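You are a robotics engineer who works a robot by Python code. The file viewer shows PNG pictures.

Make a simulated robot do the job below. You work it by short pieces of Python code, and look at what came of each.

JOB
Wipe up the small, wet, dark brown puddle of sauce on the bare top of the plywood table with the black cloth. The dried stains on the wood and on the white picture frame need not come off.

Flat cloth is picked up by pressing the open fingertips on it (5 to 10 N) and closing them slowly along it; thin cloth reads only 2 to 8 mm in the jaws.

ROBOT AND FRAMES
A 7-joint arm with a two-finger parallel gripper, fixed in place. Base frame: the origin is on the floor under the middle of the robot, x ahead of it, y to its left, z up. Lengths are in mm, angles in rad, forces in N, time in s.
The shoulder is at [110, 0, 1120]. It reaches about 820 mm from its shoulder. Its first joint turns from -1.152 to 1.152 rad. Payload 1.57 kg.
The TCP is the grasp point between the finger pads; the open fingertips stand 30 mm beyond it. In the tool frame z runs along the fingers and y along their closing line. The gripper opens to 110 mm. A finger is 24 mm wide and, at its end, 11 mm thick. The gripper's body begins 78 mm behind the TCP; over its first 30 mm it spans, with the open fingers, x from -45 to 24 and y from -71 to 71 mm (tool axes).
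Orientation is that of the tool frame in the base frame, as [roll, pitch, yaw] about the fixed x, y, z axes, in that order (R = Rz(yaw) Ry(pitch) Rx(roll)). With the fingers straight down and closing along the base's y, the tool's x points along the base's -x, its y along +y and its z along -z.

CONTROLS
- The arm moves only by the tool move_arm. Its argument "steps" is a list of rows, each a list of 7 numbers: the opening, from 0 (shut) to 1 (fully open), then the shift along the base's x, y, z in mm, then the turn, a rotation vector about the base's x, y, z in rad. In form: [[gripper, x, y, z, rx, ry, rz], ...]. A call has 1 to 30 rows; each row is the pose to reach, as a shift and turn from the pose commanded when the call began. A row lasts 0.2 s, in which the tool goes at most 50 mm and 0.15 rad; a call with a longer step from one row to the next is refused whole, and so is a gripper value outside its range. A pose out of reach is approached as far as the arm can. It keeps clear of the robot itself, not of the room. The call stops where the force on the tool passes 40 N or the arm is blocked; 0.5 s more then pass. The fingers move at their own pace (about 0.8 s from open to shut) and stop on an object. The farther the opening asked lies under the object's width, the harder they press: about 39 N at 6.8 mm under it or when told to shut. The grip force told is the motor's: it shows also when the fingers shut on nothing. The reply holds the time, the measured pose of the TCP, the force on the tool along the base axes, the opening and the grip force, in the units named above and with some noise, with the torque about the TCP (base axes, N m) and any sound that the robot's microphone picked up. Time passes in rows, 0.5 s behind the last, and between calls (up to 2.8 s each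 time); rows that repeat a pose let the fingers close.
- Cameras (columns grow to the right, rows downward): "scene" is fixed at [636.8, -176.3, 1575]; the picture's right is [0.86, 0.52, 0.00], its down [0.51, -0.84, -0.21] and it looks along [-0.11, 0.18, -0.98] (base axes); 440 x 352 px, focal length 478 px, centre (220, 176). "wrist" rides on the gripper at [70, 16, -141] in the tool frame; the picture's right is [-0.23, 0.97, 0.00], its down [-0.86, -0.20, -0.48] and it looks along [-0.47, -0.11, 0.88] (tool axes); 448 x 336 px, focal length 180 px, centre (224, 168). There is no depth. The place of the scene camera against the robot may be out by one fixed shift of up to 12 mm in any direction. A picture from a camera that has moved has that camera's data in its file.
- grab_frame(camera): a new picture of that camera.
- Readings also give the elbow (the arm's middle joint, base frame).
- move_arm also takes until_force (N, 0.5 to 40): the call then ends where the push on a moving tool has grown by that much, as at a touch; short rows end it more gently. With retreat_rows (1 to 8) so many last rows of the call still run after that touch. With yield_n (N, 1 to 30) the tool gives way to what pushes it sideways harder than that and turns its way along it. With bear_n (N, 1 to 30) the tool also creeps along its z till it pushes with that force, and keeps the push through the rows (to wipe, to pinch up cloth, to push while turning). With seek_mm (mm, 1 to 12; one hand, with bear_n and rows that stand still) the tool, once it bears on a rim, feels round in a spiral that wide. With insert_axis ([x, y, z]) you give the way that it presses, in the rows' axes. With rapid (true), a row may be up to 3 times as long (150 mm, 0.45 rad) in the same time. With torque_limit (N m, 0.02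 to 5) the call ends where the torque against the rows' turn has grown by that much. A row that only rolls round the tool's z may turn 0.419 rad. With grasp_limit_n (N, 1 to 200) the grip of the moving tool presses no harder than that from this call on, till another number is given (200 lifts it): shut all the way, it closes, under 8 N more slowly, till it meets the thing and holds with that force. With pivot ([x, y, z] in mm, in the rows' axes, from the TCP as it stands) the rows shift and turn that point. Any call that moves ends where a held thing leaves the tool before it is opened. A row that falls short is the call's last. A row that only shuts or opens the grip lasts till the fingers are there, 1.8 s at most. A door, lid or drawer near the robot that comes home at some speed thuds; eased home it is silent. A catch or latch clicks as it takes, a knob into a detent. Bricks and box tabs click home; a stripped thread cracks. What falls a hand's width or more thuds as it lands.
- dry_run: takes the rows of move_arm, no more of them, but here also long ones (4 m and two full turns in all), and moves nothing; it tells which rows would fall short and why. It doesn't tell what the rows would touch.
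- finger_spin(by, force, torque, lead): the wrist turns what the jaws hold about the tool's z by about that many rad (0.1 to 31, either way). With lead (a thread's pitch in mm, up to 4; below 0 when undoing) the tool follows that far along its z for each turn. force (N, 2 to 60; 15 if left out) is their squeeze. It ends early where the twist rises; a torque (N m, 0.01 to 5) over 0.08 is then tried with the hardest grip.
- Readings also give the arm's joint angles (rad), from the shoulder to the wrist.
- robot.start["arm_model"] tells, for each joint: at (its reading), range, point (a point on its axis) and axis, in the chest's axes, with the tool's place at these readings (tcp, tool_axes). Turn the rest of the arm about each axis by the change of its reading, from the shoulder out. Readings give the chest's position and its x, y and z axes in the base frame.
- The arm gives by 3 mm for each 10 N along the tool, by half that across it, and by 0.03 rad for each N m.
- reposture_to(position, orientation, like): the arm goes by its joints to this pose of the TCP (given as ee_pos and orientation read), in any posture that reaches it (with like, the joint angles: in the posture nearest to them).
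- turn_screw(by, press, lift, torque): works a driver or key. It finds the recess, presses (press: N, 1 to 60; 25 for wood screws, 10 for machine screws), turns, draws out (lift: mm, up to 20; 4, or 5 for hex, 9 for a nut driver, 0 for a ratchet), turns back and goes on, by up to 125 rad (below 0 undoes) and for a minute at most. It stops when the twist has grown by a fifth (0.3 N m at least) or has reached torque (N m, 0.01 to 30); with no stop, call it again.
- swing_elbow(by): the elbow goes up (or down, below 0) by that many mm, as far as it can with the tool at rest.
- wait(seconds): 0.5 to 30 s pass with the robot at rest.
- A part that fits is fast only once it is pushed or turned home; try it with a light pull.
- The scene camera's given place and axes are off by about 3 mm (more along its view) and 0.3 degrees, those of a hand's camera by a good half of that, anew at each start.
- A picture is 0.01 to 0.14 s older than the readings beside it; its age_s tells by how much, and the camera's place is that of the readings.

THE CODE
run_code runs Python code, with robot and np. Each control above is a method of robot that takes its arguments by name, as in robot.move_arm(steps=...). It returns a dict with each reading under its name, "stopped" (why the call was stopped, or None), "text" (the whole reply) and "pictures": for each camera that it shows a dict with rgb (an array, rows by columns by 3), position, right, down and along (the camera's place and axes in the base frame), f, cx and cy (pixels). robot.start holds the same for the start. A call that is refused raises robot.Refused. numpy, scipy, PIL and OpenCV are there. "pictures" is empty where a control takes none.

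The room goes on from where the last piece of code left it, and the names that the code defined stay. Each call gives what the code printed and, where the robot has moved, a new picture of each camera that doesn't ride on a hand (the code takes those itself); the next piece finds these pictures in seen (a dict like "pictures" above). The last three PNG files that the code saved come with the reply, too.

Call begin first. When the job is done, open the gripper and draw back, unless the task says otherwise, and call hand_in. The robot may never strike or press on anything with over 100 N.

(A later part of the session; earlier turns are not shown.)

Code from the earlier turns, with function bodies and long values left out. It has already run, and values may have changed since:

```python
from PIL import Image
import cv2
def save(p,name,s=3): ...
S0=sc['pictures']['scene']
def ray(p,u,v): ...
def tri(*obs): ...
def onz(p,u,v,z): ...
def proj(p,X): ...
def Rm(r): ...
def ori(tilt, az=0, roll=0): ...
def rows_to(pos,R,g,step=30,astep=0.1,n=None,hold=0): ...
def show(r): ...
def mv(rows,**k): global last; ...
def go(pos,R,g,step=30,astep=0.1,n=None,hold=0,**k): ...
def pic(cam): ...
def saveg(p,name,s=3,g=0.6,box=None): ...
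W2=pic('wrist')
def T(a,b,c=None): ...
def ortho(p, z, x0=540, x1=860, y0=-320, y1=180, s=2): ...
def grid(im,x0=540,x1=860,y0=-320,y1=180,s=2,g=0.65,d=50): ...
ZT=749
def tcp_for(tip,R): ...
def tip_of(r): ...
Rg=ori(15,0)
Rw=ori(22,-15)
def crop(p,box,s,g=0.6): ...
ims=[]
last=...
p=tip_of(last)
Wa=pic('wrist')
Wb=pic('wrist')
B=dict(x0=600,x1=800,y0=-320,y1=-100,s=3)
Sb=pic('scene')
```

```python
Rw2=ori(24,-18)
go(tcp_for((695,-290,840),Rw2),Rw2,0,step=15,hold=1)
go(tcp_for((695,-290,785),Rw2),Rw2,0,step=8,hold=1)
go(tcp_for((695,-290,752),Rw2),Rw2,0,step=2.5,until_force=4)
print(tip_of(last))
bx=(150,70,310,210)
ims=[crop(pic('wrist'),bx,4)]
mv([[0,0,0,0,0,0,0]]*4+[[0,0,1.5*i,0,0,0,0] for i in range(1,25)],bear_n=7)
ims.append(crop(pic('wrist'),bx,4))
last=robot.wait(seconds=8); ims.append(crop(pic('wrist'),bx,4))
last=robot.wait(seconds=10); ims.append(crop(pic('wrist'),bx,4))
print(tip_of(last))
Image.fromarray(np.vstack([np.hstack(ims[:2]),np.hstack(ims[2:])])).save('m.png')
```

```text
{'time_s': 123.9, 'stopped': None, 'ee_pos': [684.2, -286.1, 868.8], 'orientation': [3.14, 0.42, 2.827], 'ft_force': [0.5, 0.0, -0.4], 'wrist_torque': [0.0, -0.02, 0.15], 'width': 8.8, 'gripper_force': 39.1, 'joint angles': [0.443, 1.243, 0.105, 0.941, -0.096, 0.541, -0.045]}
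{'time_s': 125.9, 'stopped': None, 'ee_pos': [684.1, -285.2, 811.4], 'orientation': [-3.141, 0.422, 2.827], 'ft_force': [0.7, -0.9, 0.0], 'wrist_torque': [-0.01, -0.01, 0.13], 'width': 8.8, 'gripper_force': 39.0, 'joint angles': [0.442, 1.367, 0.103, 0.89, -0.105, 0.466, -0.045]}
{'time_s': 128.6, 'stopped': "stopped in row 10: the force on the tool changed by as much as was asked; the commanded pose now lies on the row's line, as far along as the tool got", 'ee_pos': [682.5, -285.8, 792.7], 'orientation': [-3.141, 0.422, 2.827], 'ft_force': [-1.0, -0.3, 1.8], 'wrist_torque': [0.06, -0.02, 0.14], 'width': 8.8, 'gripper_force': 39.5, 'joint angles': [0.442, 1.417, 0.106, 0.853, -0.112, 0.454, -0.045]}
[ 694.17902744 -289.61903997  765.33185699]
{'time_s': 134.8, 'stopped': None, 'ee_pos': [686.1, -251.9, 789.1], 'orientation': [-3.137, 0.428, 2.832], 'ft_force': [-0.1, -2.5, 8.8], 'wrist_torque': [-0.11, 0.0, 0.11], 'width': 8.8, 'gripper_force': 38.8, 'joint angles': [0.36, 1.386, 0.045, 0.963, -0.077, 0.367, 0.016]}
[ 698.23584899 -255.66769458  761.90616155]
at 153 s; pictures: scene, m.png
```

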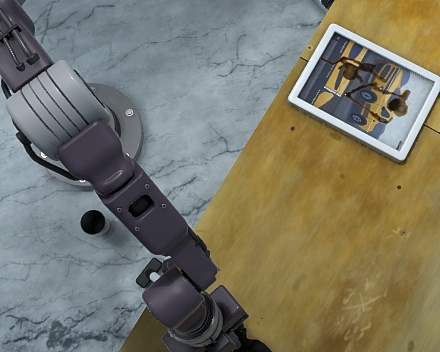

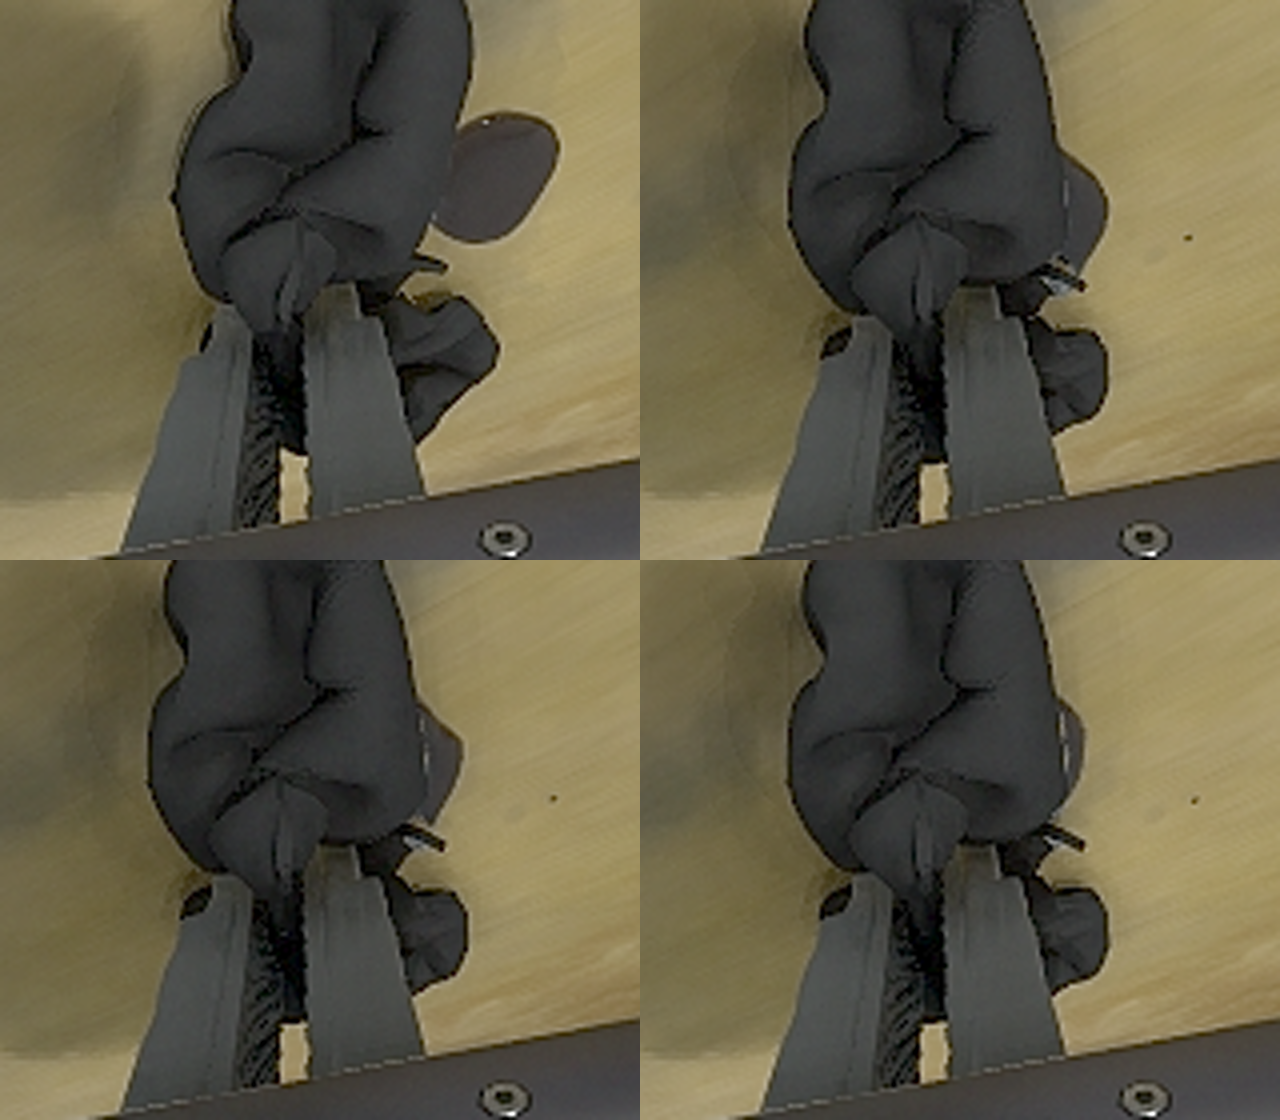

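```python
ims=[]
last=robot.wait(seconds=8); ims.append(crop(pic('wrist'),bx,4))
mv([[0,0.15*i,0.7*i,0,0,0,0] for i in range(1,31)],bear_n=7)
last=robot.wait(seconds=8); ims.append(crop(pic('wrist'),bx,4))
mv([[0,0.3*i,1.0*i,0,0,0,0] for i in range(1,31)],bear_n=7)
last=robot.wait(seconds=5); ims.append(crop(pic('wrist'),bx,4))
mv([[0,0.2*i,1.5*i,0,0,0,0] for i in range(1,31)],bear_n=7)
last=robot.wait(seconds=2); ims.append(crop(pic('wrist'),bx,4))
print(tip_of(last))
Image.fromarray(np.vstack([np.hstack(ims[:2]),np.hstack(ims[2:])])).save('m.png')
saveg(pic('wrist'),'w8.png')
```

```text
{'time_s': 167.7, 'stopped': None, 'ee_pos': [691.0, -232.1, 787.9], 'orientation': [-3.139, 0.426, 2.831], 'ft_force': [-1.3, -2.3, 7.1], 'wrist_torque': [-0.07, 0.04, 0.11], 'width': 8.7, 'gripper_force': 39.5, 'joint angles': [0.309, 1.375, 0.016, 0.997, -0.061, 0.344, 0.054]}
{'time_s': 182.1, 'stopped': None, 'ee_pos': [699.4, -202.4, 788.0], 'orientation': [-3.139, 0.426, 2.831], 'ft_force': [-1.6, -2.6, 9.0], 'wrist_torque': [-0.08, 0.04, 0.08], 'width': 8.7, 'gripper_force': 39.3, 'joint angles': [0.234, 1.374, -0.023, 1.011, -0.042, 0.333, 0.115]}
{'time_s': 193.7, 'stopped': None, 'ee_pos': [705.5, -156.4, 788.3], 'orientation': [-3.139, 0.426, 2.831], 'ft_force': [-0.8, -2.4, 8.8], 'wrist_torque': [-0.14, 0.04, 0.1], 'width': 8.7, 'gripper_force': 39.3, 'joint angles': [0.119, 1.36, -0.084, 1.061, -0.007, 0.304, 0.199]}
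[ 717.2799759  -160.26283764  760.98131311]
at 196 s; pictures: scene, m.png, w8.png
```

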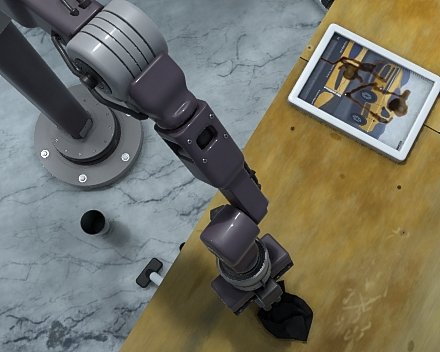

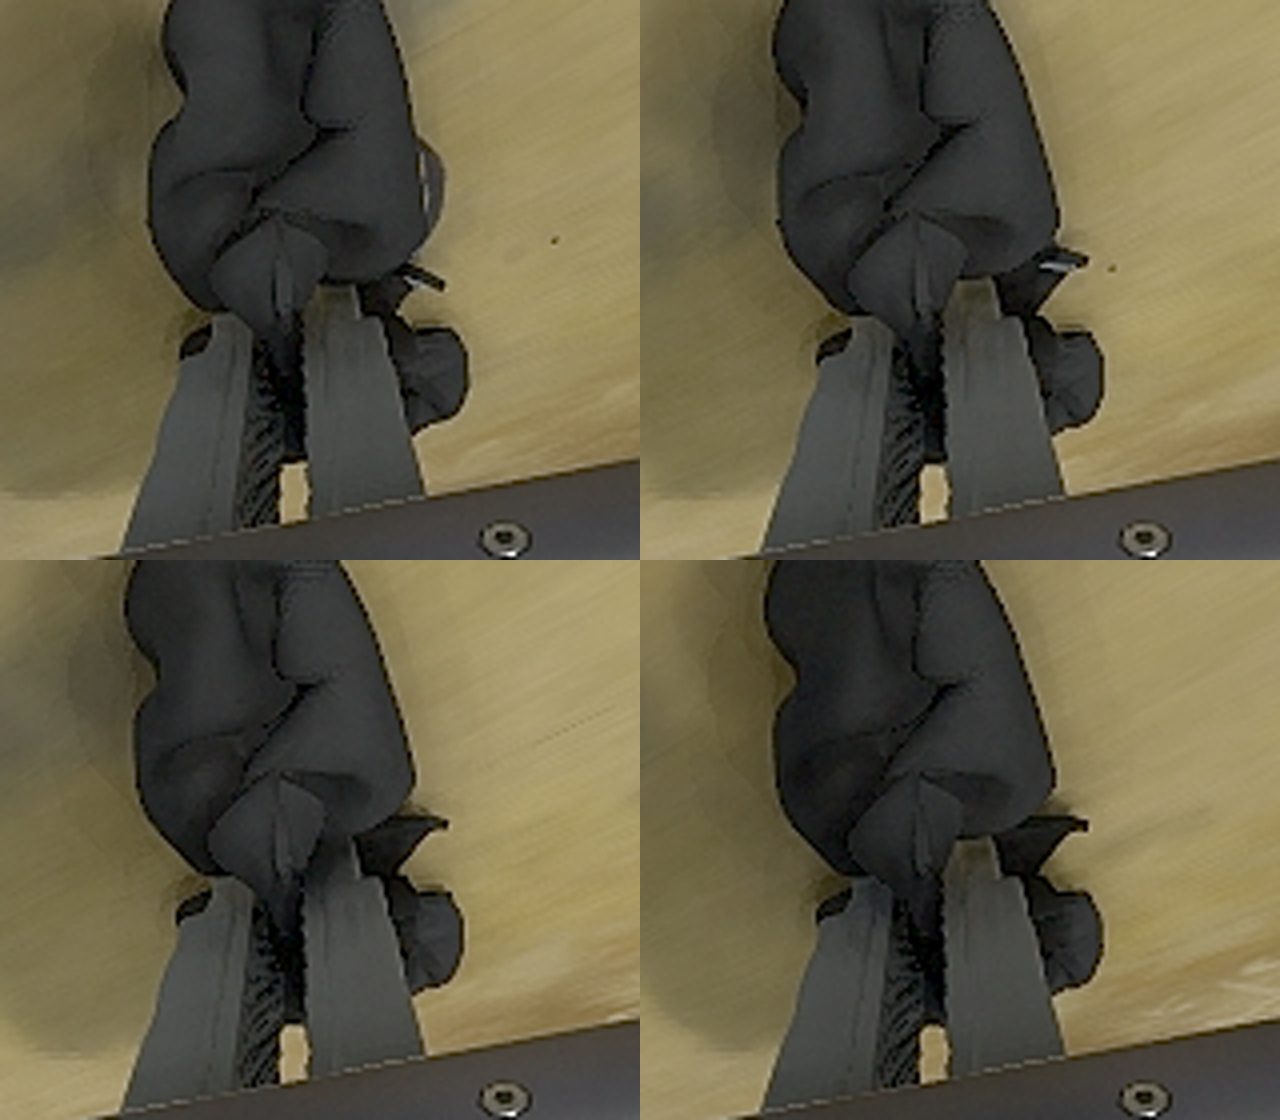

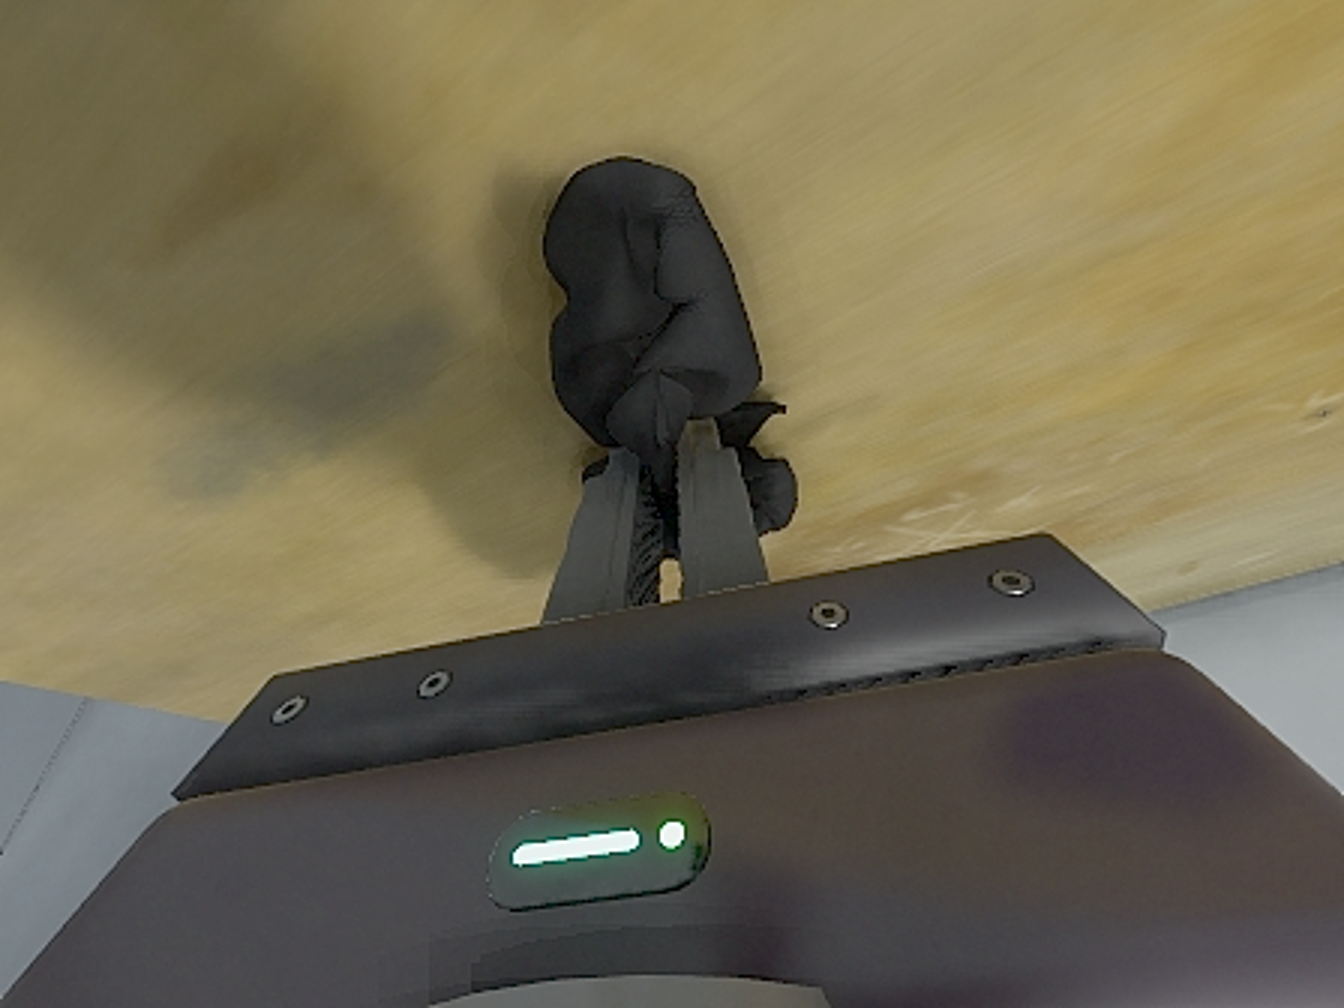

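```python
p=tip_of(last)
go(tcp_for((p[0],p[1],830),Rw2),Rw2,0,step=8,hold=2)
Wa=pic('wrist')
go(tcp_for((710,-60,845),Rw),Rw,0,step=12,hold=2)
Wb=pic('wrist');saveg(Wb,'w8.png',g=0.8)
Sb=pic('scene')
saveg(Sb,'s.png',box=(180,180,400,352),s=5,g=0.8)
B=dict(x0=600,x1=800,y0=-340,y1=-100,s=2.5)
Image.fromarray(np.vstack([np.hstack([grid(ortho(Wb,ZT,**B),**B),grid(ortho(Sb,ZT,**B),**B)]),np.hstack([grid(ortho(Wa,ZT,**B),**B),grid(ortho(W2,ZT,**B),**B)])])).save('o1.png')
```

```text
{'time_s': 197.9, 'stopped': None, 'ee_pos': [706.0, -155.8, 852.7], 'orientation': [3.135, 0.416, 2.82], 'ft_force': [-0.2, 1.5, 0.5], 'wrist_torque': [-0.03, -0.03, 0.09], 'width': 8.7, 'gripper_force': 38.8, 'joint angles': [0.124, 1.204, -0.073, 1.133, 0.0, 0.394, 0.183]}
{'time_s': 200.6, 'stopped': None, 'ee_pos': [697.7, -57.6, 874.0], 'orientation': [-3.136, 0.377, 2.883], 'ft_force': [0.1, 0.2, -0.2], 'wrist_torque': [-0.03, -0.03, 0.06], 'width': 8.7, 'gripper_force': 38.7, 'joint angles': [-0.099, 1.121, -0.147, 1.251, 0.028, 0.415, 0.295]}
at 201 s; pictures: scene, w8.png, s.png, o1.png
```

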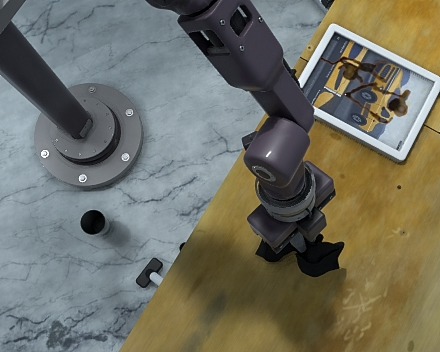

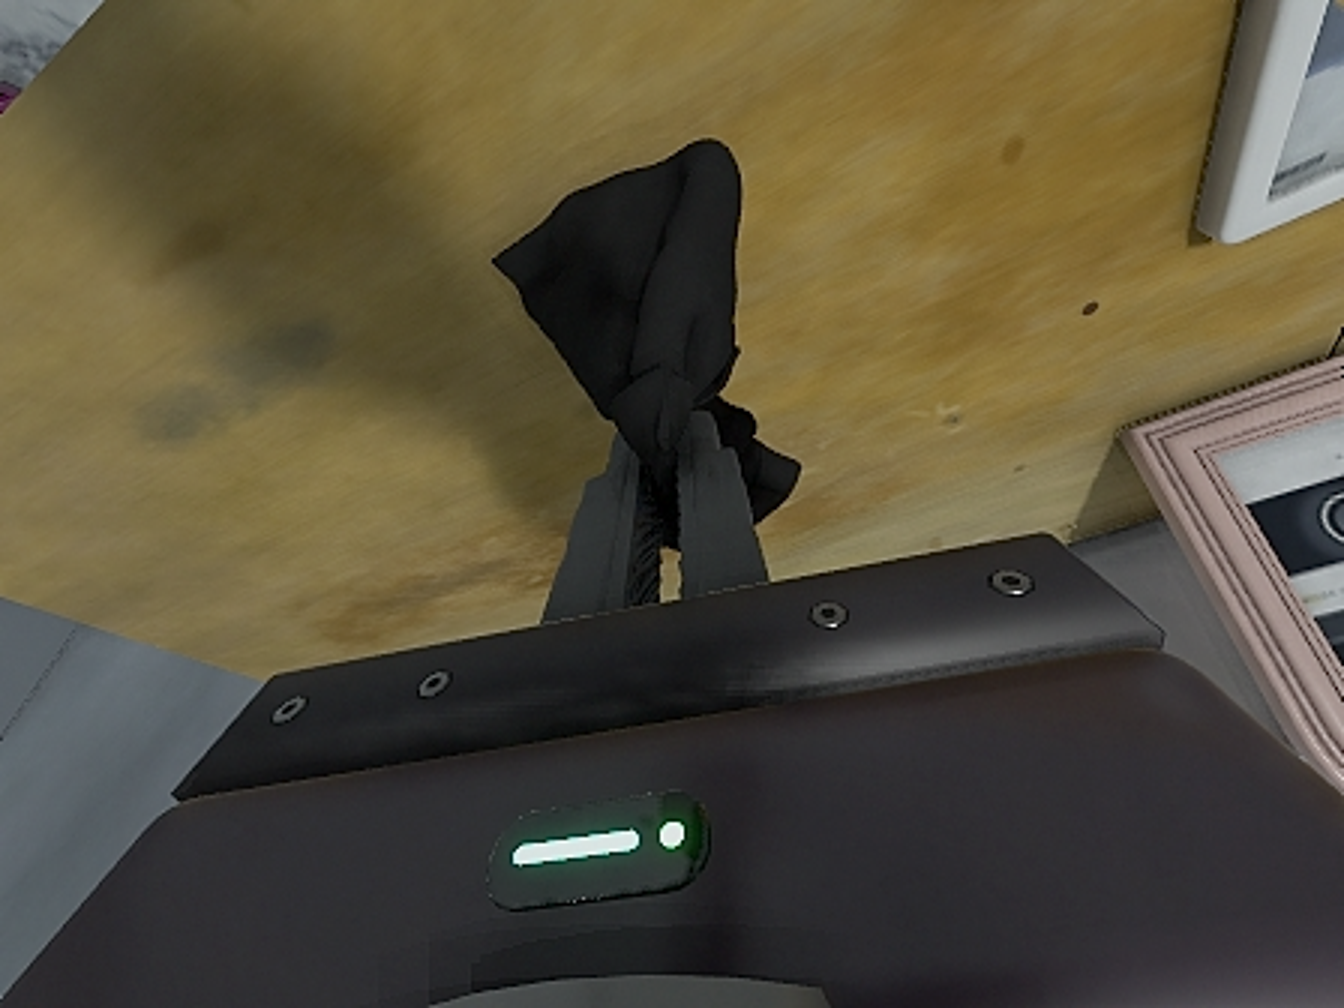

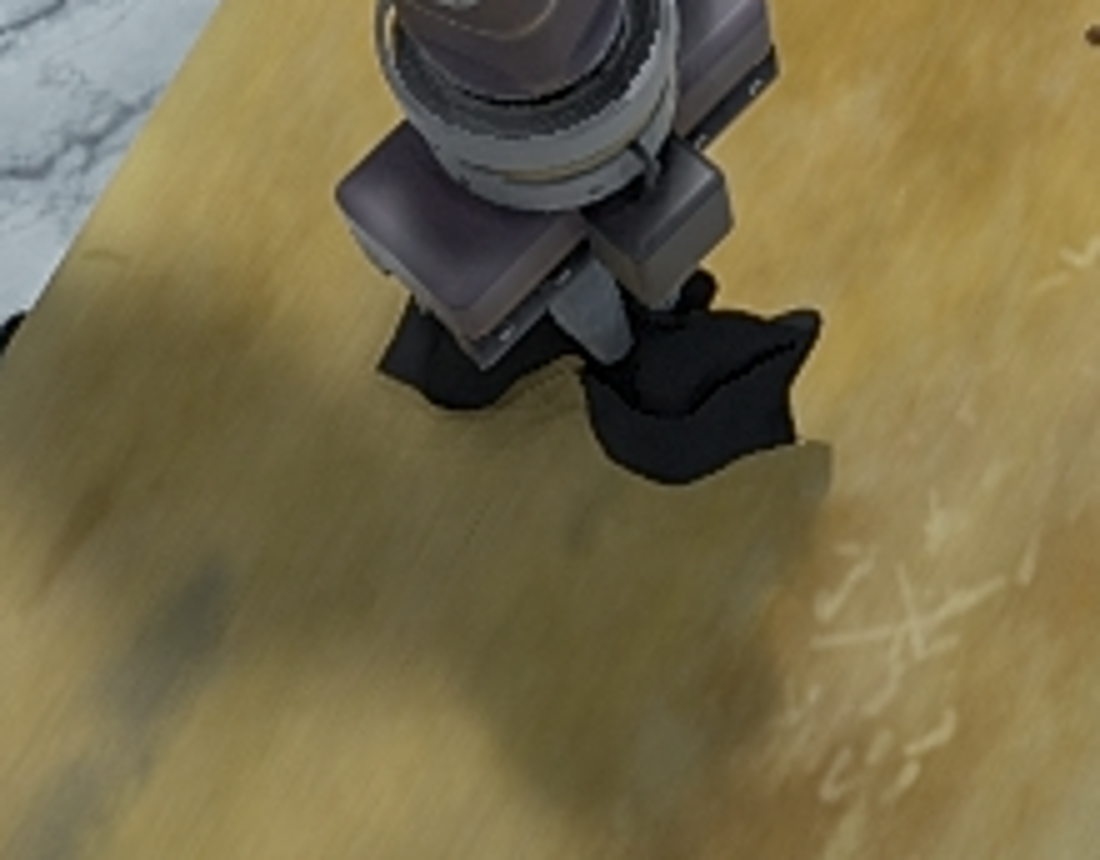

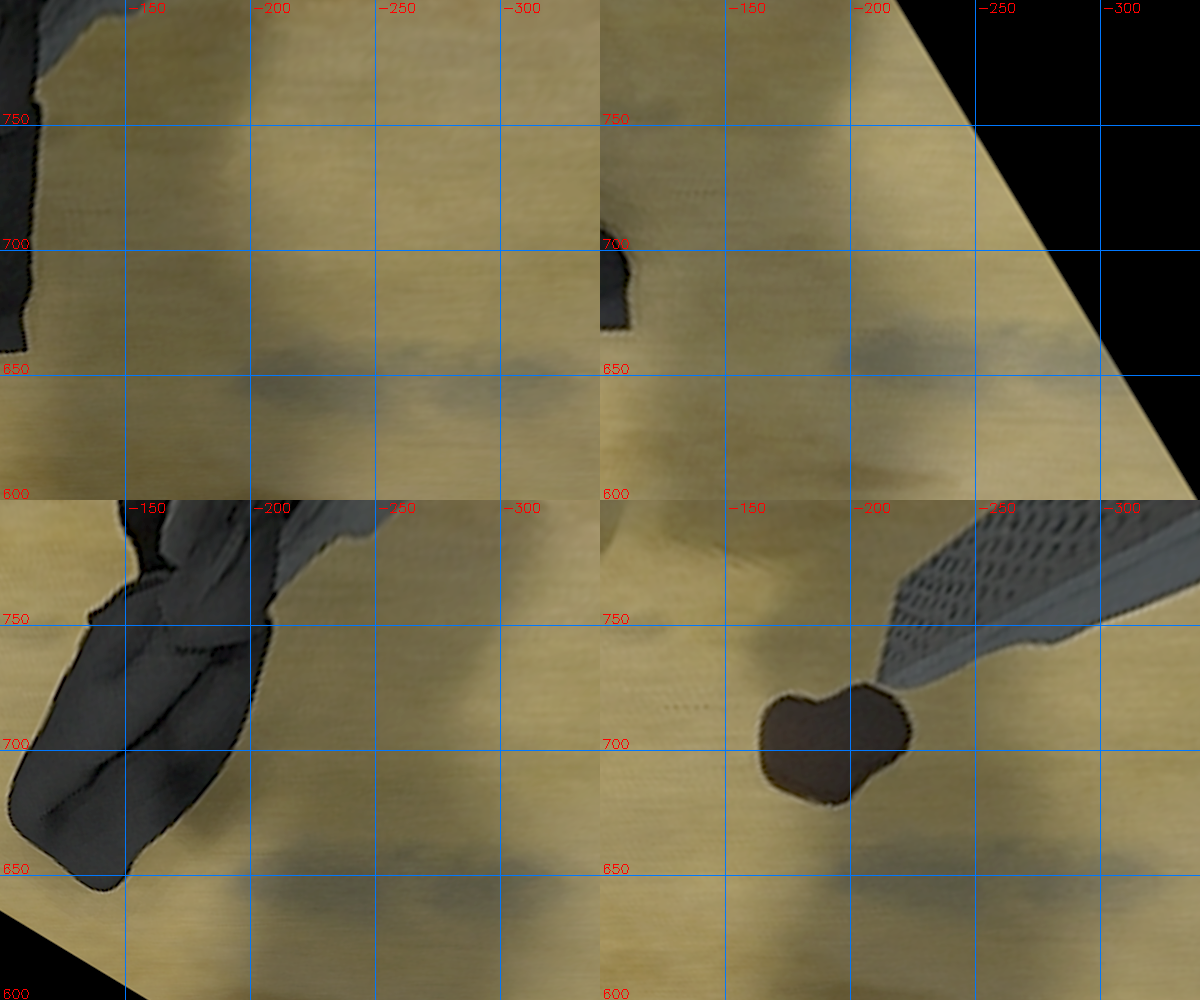

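```python
go(tcp_for((684,25,835),Rg),Rg,0,step=12,hold=2)
def avg(cam,n=6):
    ps=[pic(cam) for _ in range(n)]
    p=dict(ps[-1]); p['rgb']=np.mean([q['rgb'].astype(float) for q in ps],0).astype(np.uint8); return p
Sc=avg('scene'); Wc=avg('wrist')
def enh(a):
    a=a.astype(np.float32); bg=cv2.GaussianBlur(a,(0,0),40)
    return np.clip(128+400*(a/bg-1),0,255).astype(np.uint8)
box=(190,250,320,352)
A=crop(S0,box,5,1); Bc=crop(Sc,box,5,1)
Image.fromarray(np.vstack([np.hstack([A,Bc]),np.hstack([enh(A),enh(Bc)])])).save('m.png')
saveg(Wc,'w8.png',g=0.8)
```

```text
{'time_s': 203.0, 'stopped': None, 'ee_pos': [677.1, 26.4, 863.2], 'orientation': [3.137, 0.265, 3.14], 'ft_force': [-0.6, 0.3, -0.1], 'wrist_torque': [0.02, 0.0, -0.16], 'width': 9.0, 'gripper_force': 38.7, 'joint angles': [-0.154, 1.108, -0.024, 1.262, -0.026, 0.508, 0.168]}
at 203 s; pictures: scene, m.png, w8.png
```

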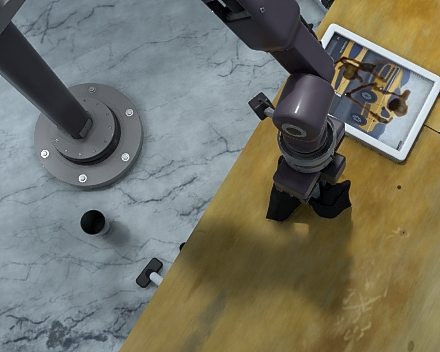

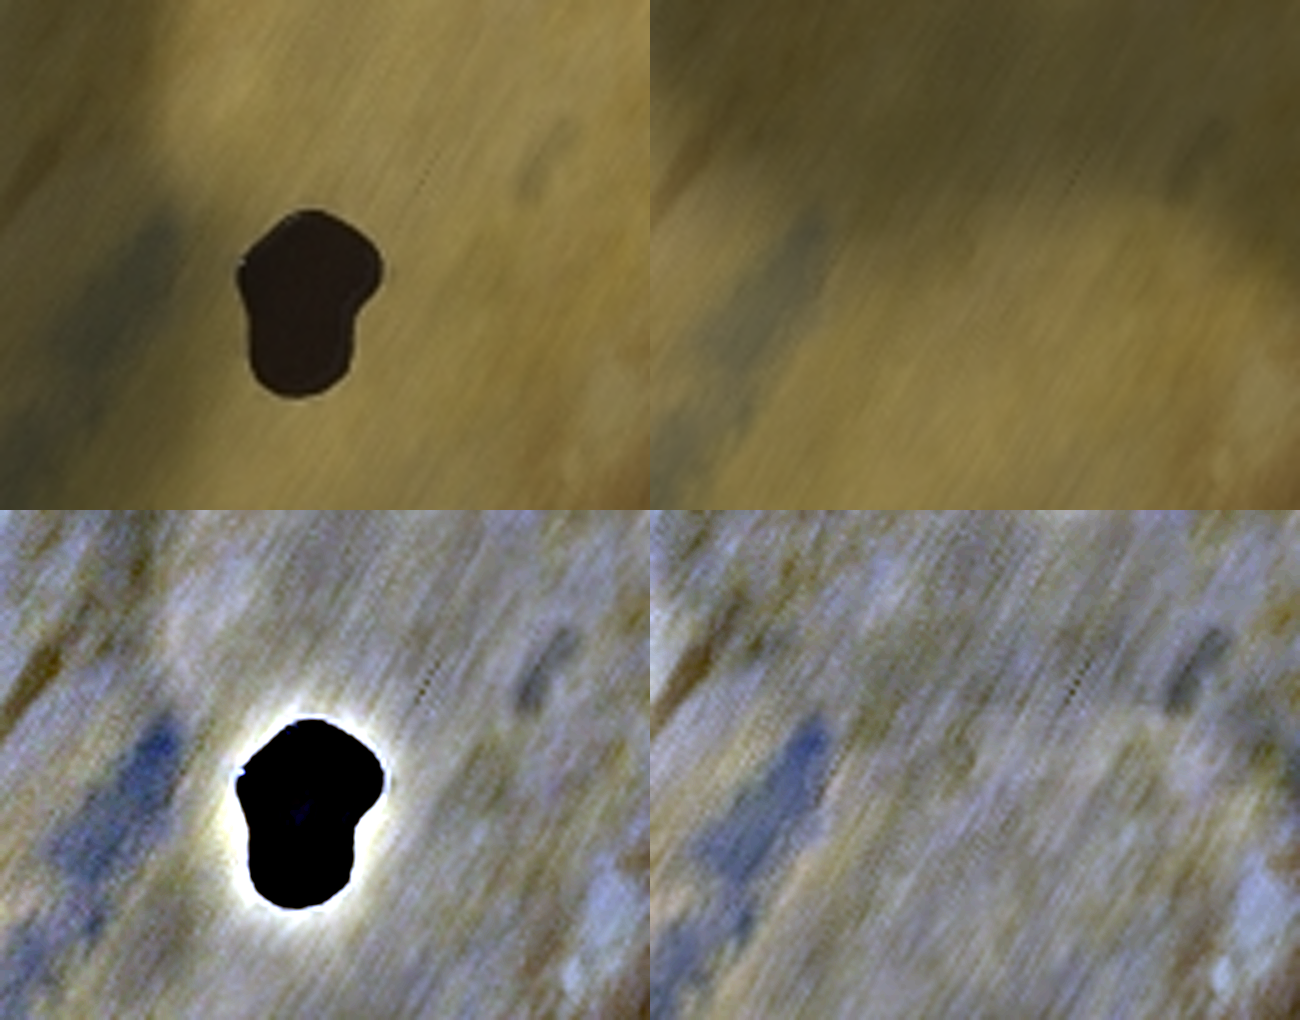

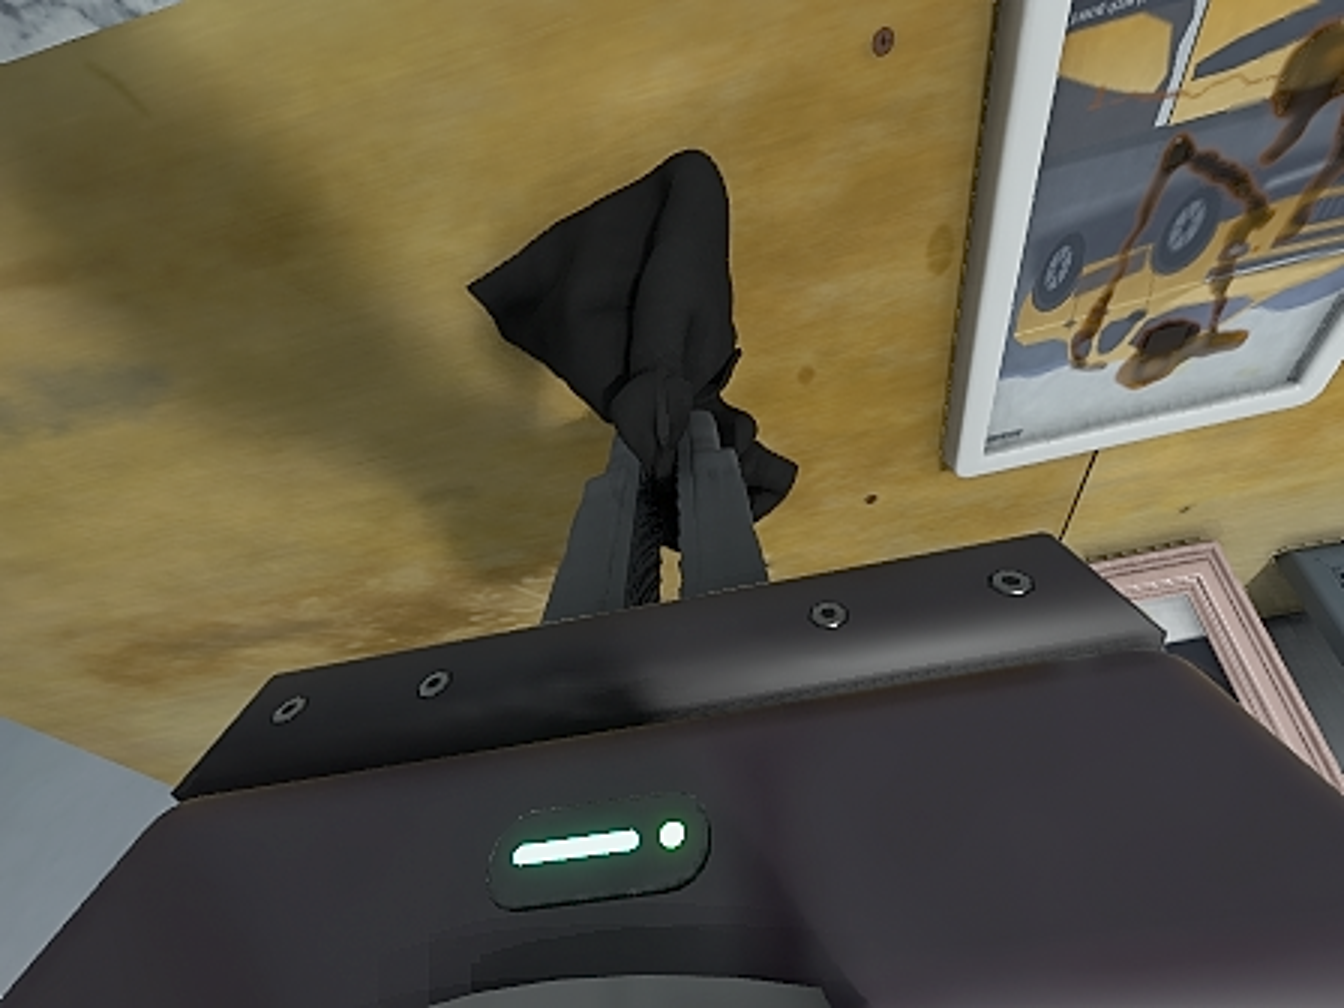

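```python
go(tcp_for((684,23,790),Rg),Rg,0,step=6,hold=1)
go(tcp_for((684,23,763),Rg),Rg,0,step=2.5,until_force=2)
print(tip_of(last))
mv([[float(g),0,0,0,0,0,0] for g in list(np.linspace(0.12,0.65,10))+[0.65]*3])
go(tcp_for((680,23,860),Rg),Rg,0.65,step=8,hold=2)
saveg(pic('wrist'),'w8.png',g=0.7)
```

```text
{'time_s': 205.5, 'stopped': None, 'ee_pos': [677.1, 22.0, 819.9], 'orientation': [-3.141, 0.26, -3.137], 'ft_force': [-0.8, 0.3, 0.5], 'wrist_torque': [0.01, 0.03, -0.12], 'width': 9.0, 'gripper_force': 39.7, 'joint angles': [-0.147, 1.21, -0.023, 1.223, -0.031, 0.452, 0.164]}
{'time_s': 208.3, 'stopped': None, 'ee_pos': [674.9, 23.0, 791.8], 'orientation': [-3.139, 0.261, 3.14], 'ft_force': [-0.4, 0.0, 1.3], 'wrist_torque': [0.01, -0.01, -0.13], 'width': 9.0, 'gripper_force': 38.9, 'joint angles': [-0.152, 1.274, -0.028, 1.201, -0.03, 0.408, 0.176]}
[682.64124468  22.90989125 762.81612498]
{'time_s': 218.3, 'stopped': None, 'ee_pos': [674.8, 23.2, 791.8], 'orientation': [-3.138, 0.261, 3.14], 'ft_force': [0.9, 1.0, 0.9], 'wrist_torque': [0.01, 0.02, 0.0], 'width': 71.4, 'gripper_force': 0.0, 'joint angles': [-0.154, 1.274, -0.03, 1.203, -0.03, 0.408, 0.178]}
{'time_s': 221.5, 'stopped': None, 'ee_pos': [673.8, 24.2, 888.1], 'orientation': [-3.138, 0.261, 3.14], 'ft_force': [0.4, 0.2, 0.5], 'wrist_torque': [0.03, 0.02, 0.01], 'width': 71.4, 'gripper_force': 0.1, 'joint angles': [-0.157, 1.049, -0.031, 1.286, -0.024, 0.548, 0.168]}
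at 222 s; pictures: scene, w8.png
```

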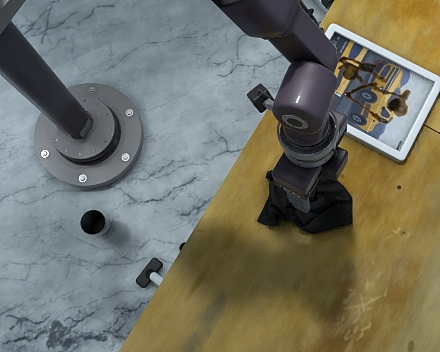

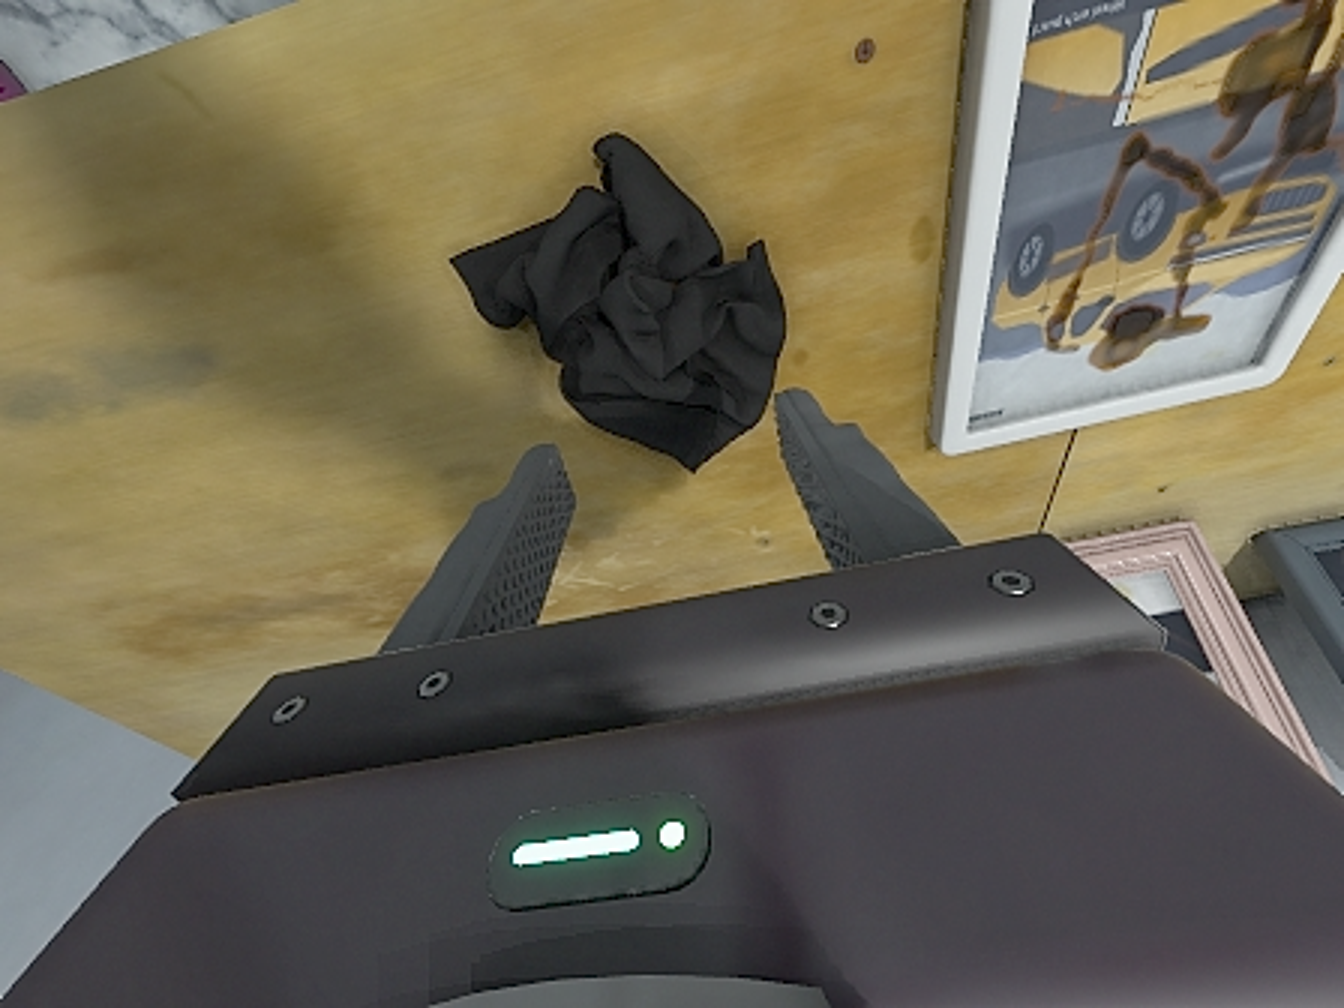

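```python
Ri=ori(15,-18)
go(tcp_for((715,-200,840),Ri),Ri,1,step=20,hold=2)
Wd=avg('wrist',4); saveg(Wd,'w8.png',g=0.7)
go((560,-80,960),ori(5),1,step=25)
go((447.7,-51.9,994.4),ori(0),1,step=25,hold=2)
last=robot.wait(seconds=3)
Se=avg('scene'); save(Se,'s.png')
a=cv2.GaussianBlur(S0['rgb'].astype(np.float32),(0,0),0.8); b=cv2.GaussianBlur(Se['rgb'].astype(np.float32),(0,0),0.8)
k=np.median(a[200:340,350:430],axis=(0,1))/np.median(b[200:340,350:430],axis=(0,1))
d=np.clip(128+5*(b*k-a),0,255).astype(np.uint8)
Image.fromarray(d).resize((1320,1056),Image.BICUBIC).save('m.png')
```

```text
{'time_s': 224.4, 'stopped': None, 'ee_pos': [707.2, -199.0, 868.5], 'orientation': [3.136, 0.26, 2.825], 'ft_force': [0.6, -0.7, 0.3], 'wrist_torque': [-0.01, 0.0, 0.01], 'width': 109.9, 'gripper_force': 0.0, 'joint angles': [0.258, 1.321, 0.056, 0.693, -0.086, 0.869, 0.11]}
{'time_s': 226.6, 'stopped': None, 'ee_pos': [559.4, -79.3, 960.9], 'orientation': [-3.139, 0.098, -3.137], 'ft_force': [-1.2, 0.1, 0.6], 'wrist_torque': [0.01, 0.05, 0.0], 'width': 109.9, 'gripper_force': 0.1, 'joint angles': [0.086, 0.723, 0.016, 1.658, -0.009, 0.665, -0.072]}
{'time_s': 228.1, 'stopped': None, 'ee_pos': [447.3, -53.3, 993.8], 'orientation': [3.141, -0.002, -3.14], 'ft_force': [0.9, 0.5, 0.7], 'wrist_torque': [0.03, 0.04, 0.01], 'width': 109.9, 'gripper_force': 0.0, 'joint angles': [0.002, 0.456, -0.024, 2.046, 0.019, 0.642, -0.04]}
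at 231 s; pictures: scene, w8.png, s.png, m.png
```

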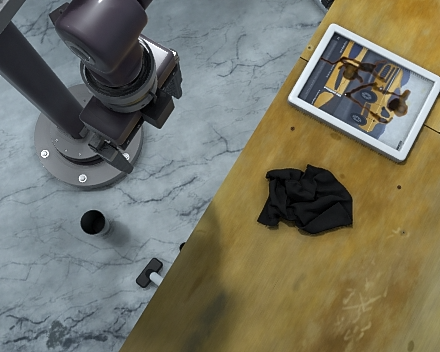

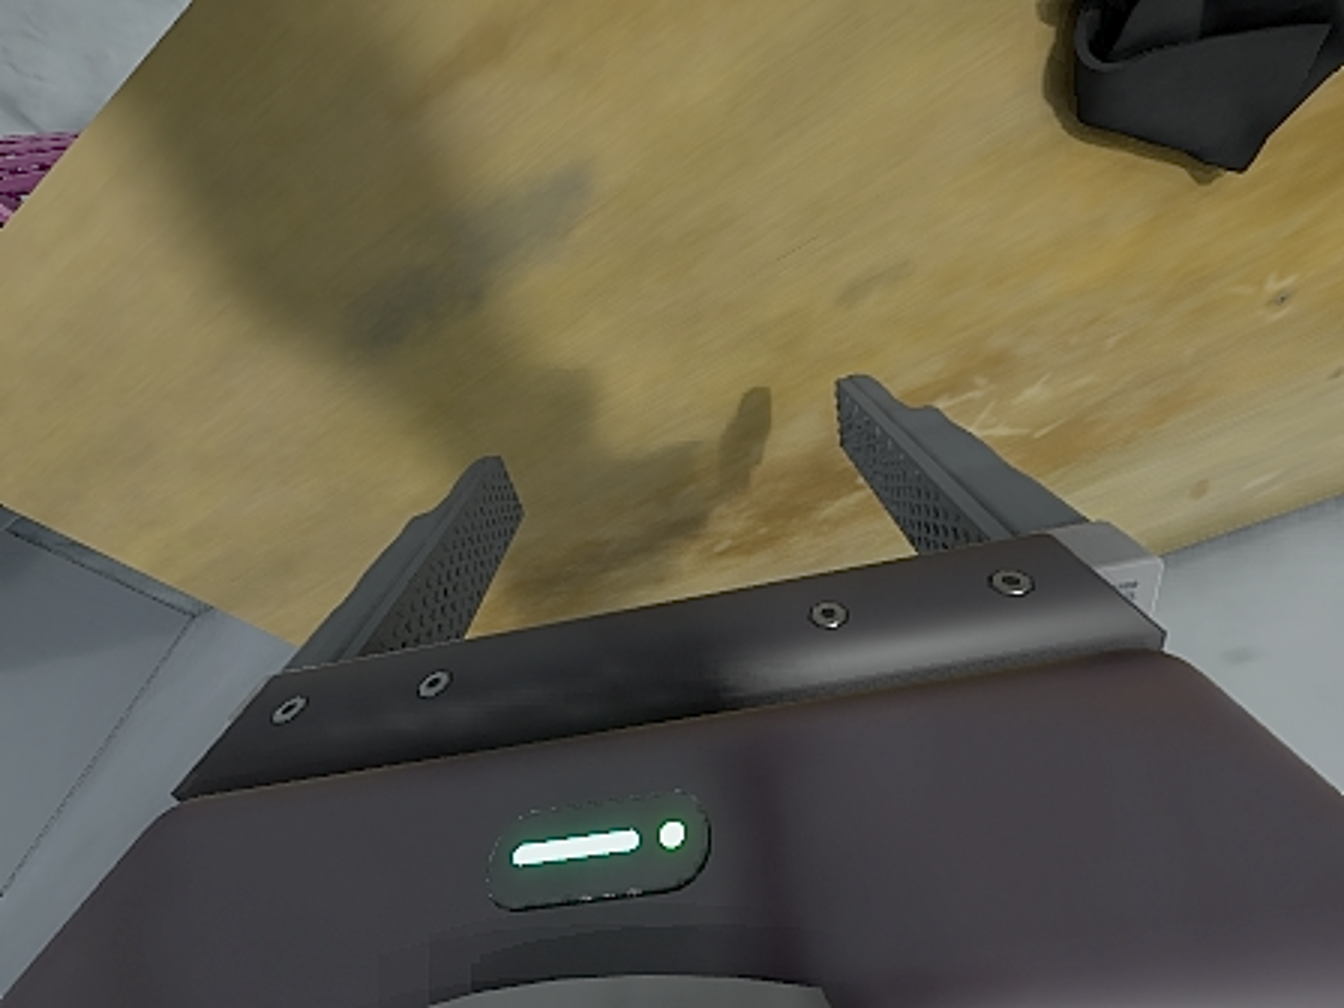

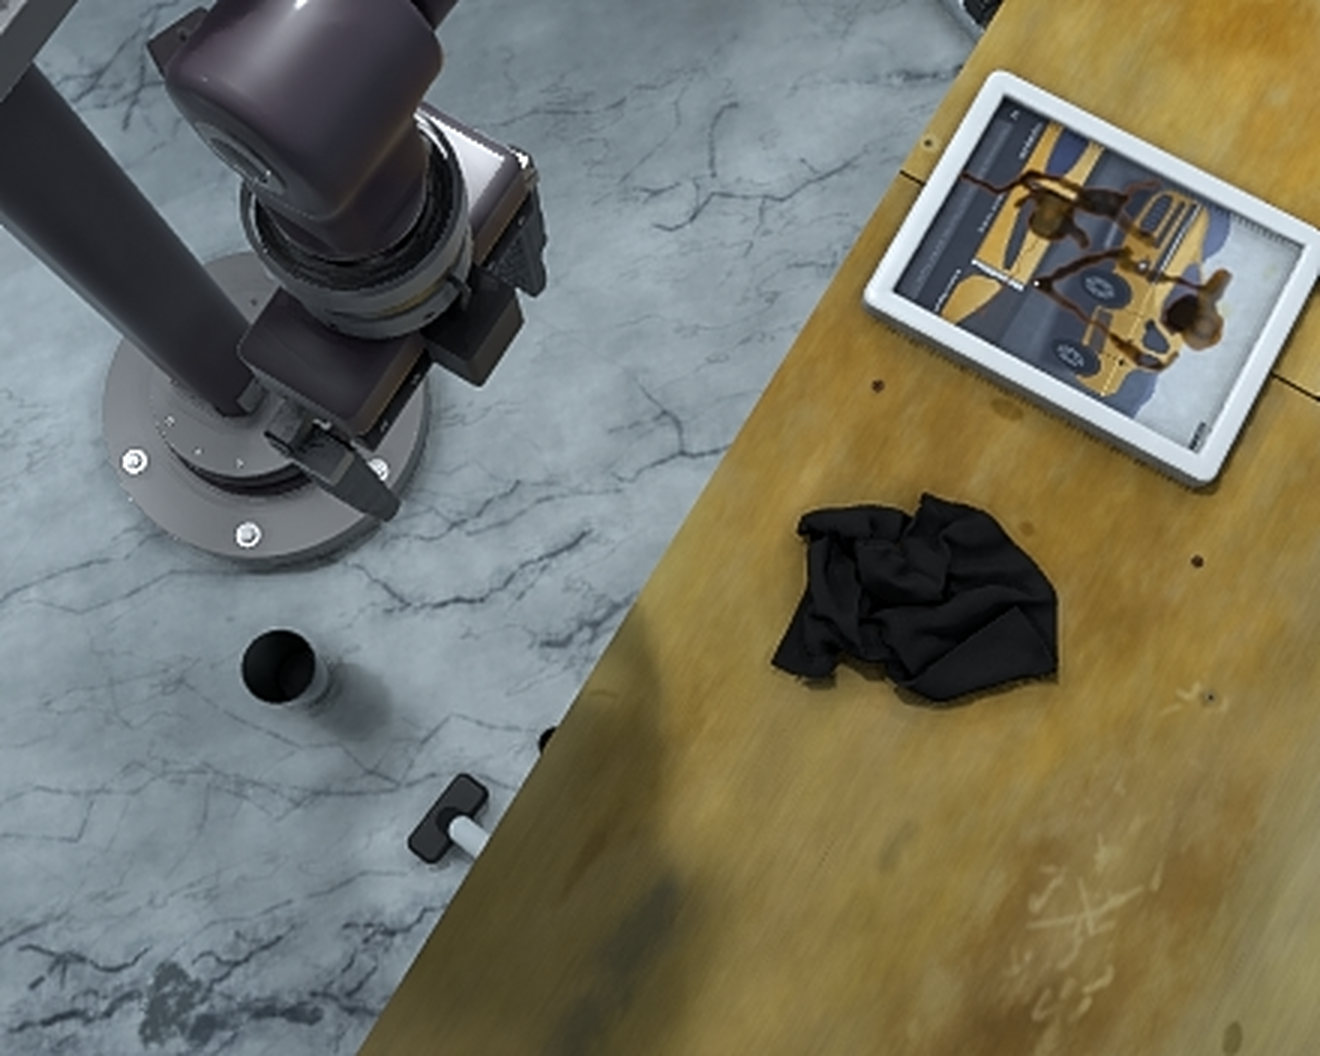

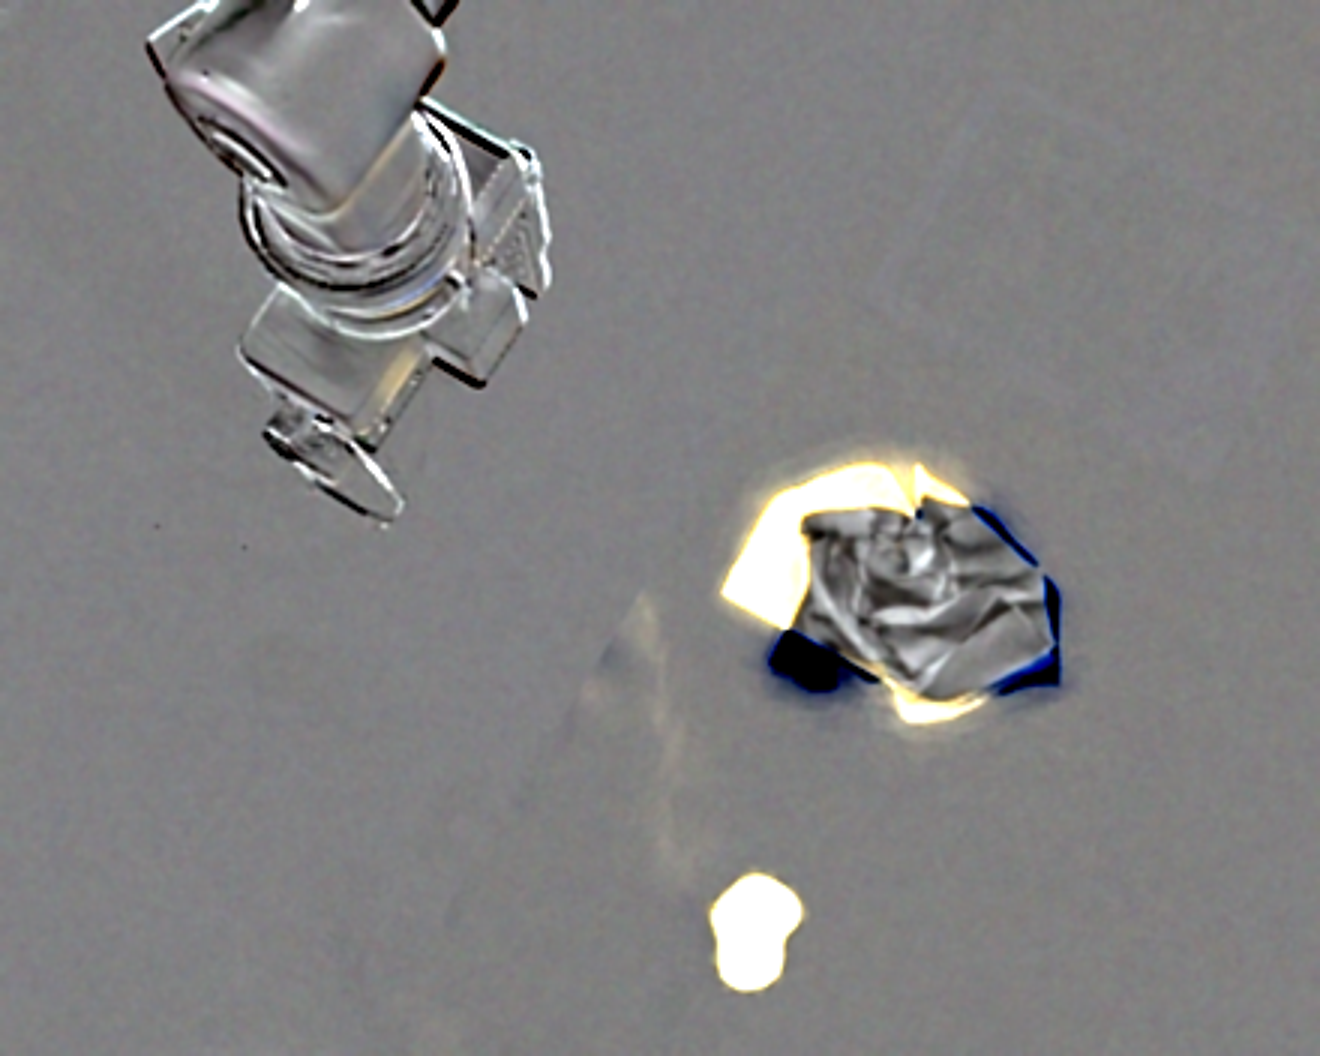

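Request:
hand_in()

```text
Handed in.
```

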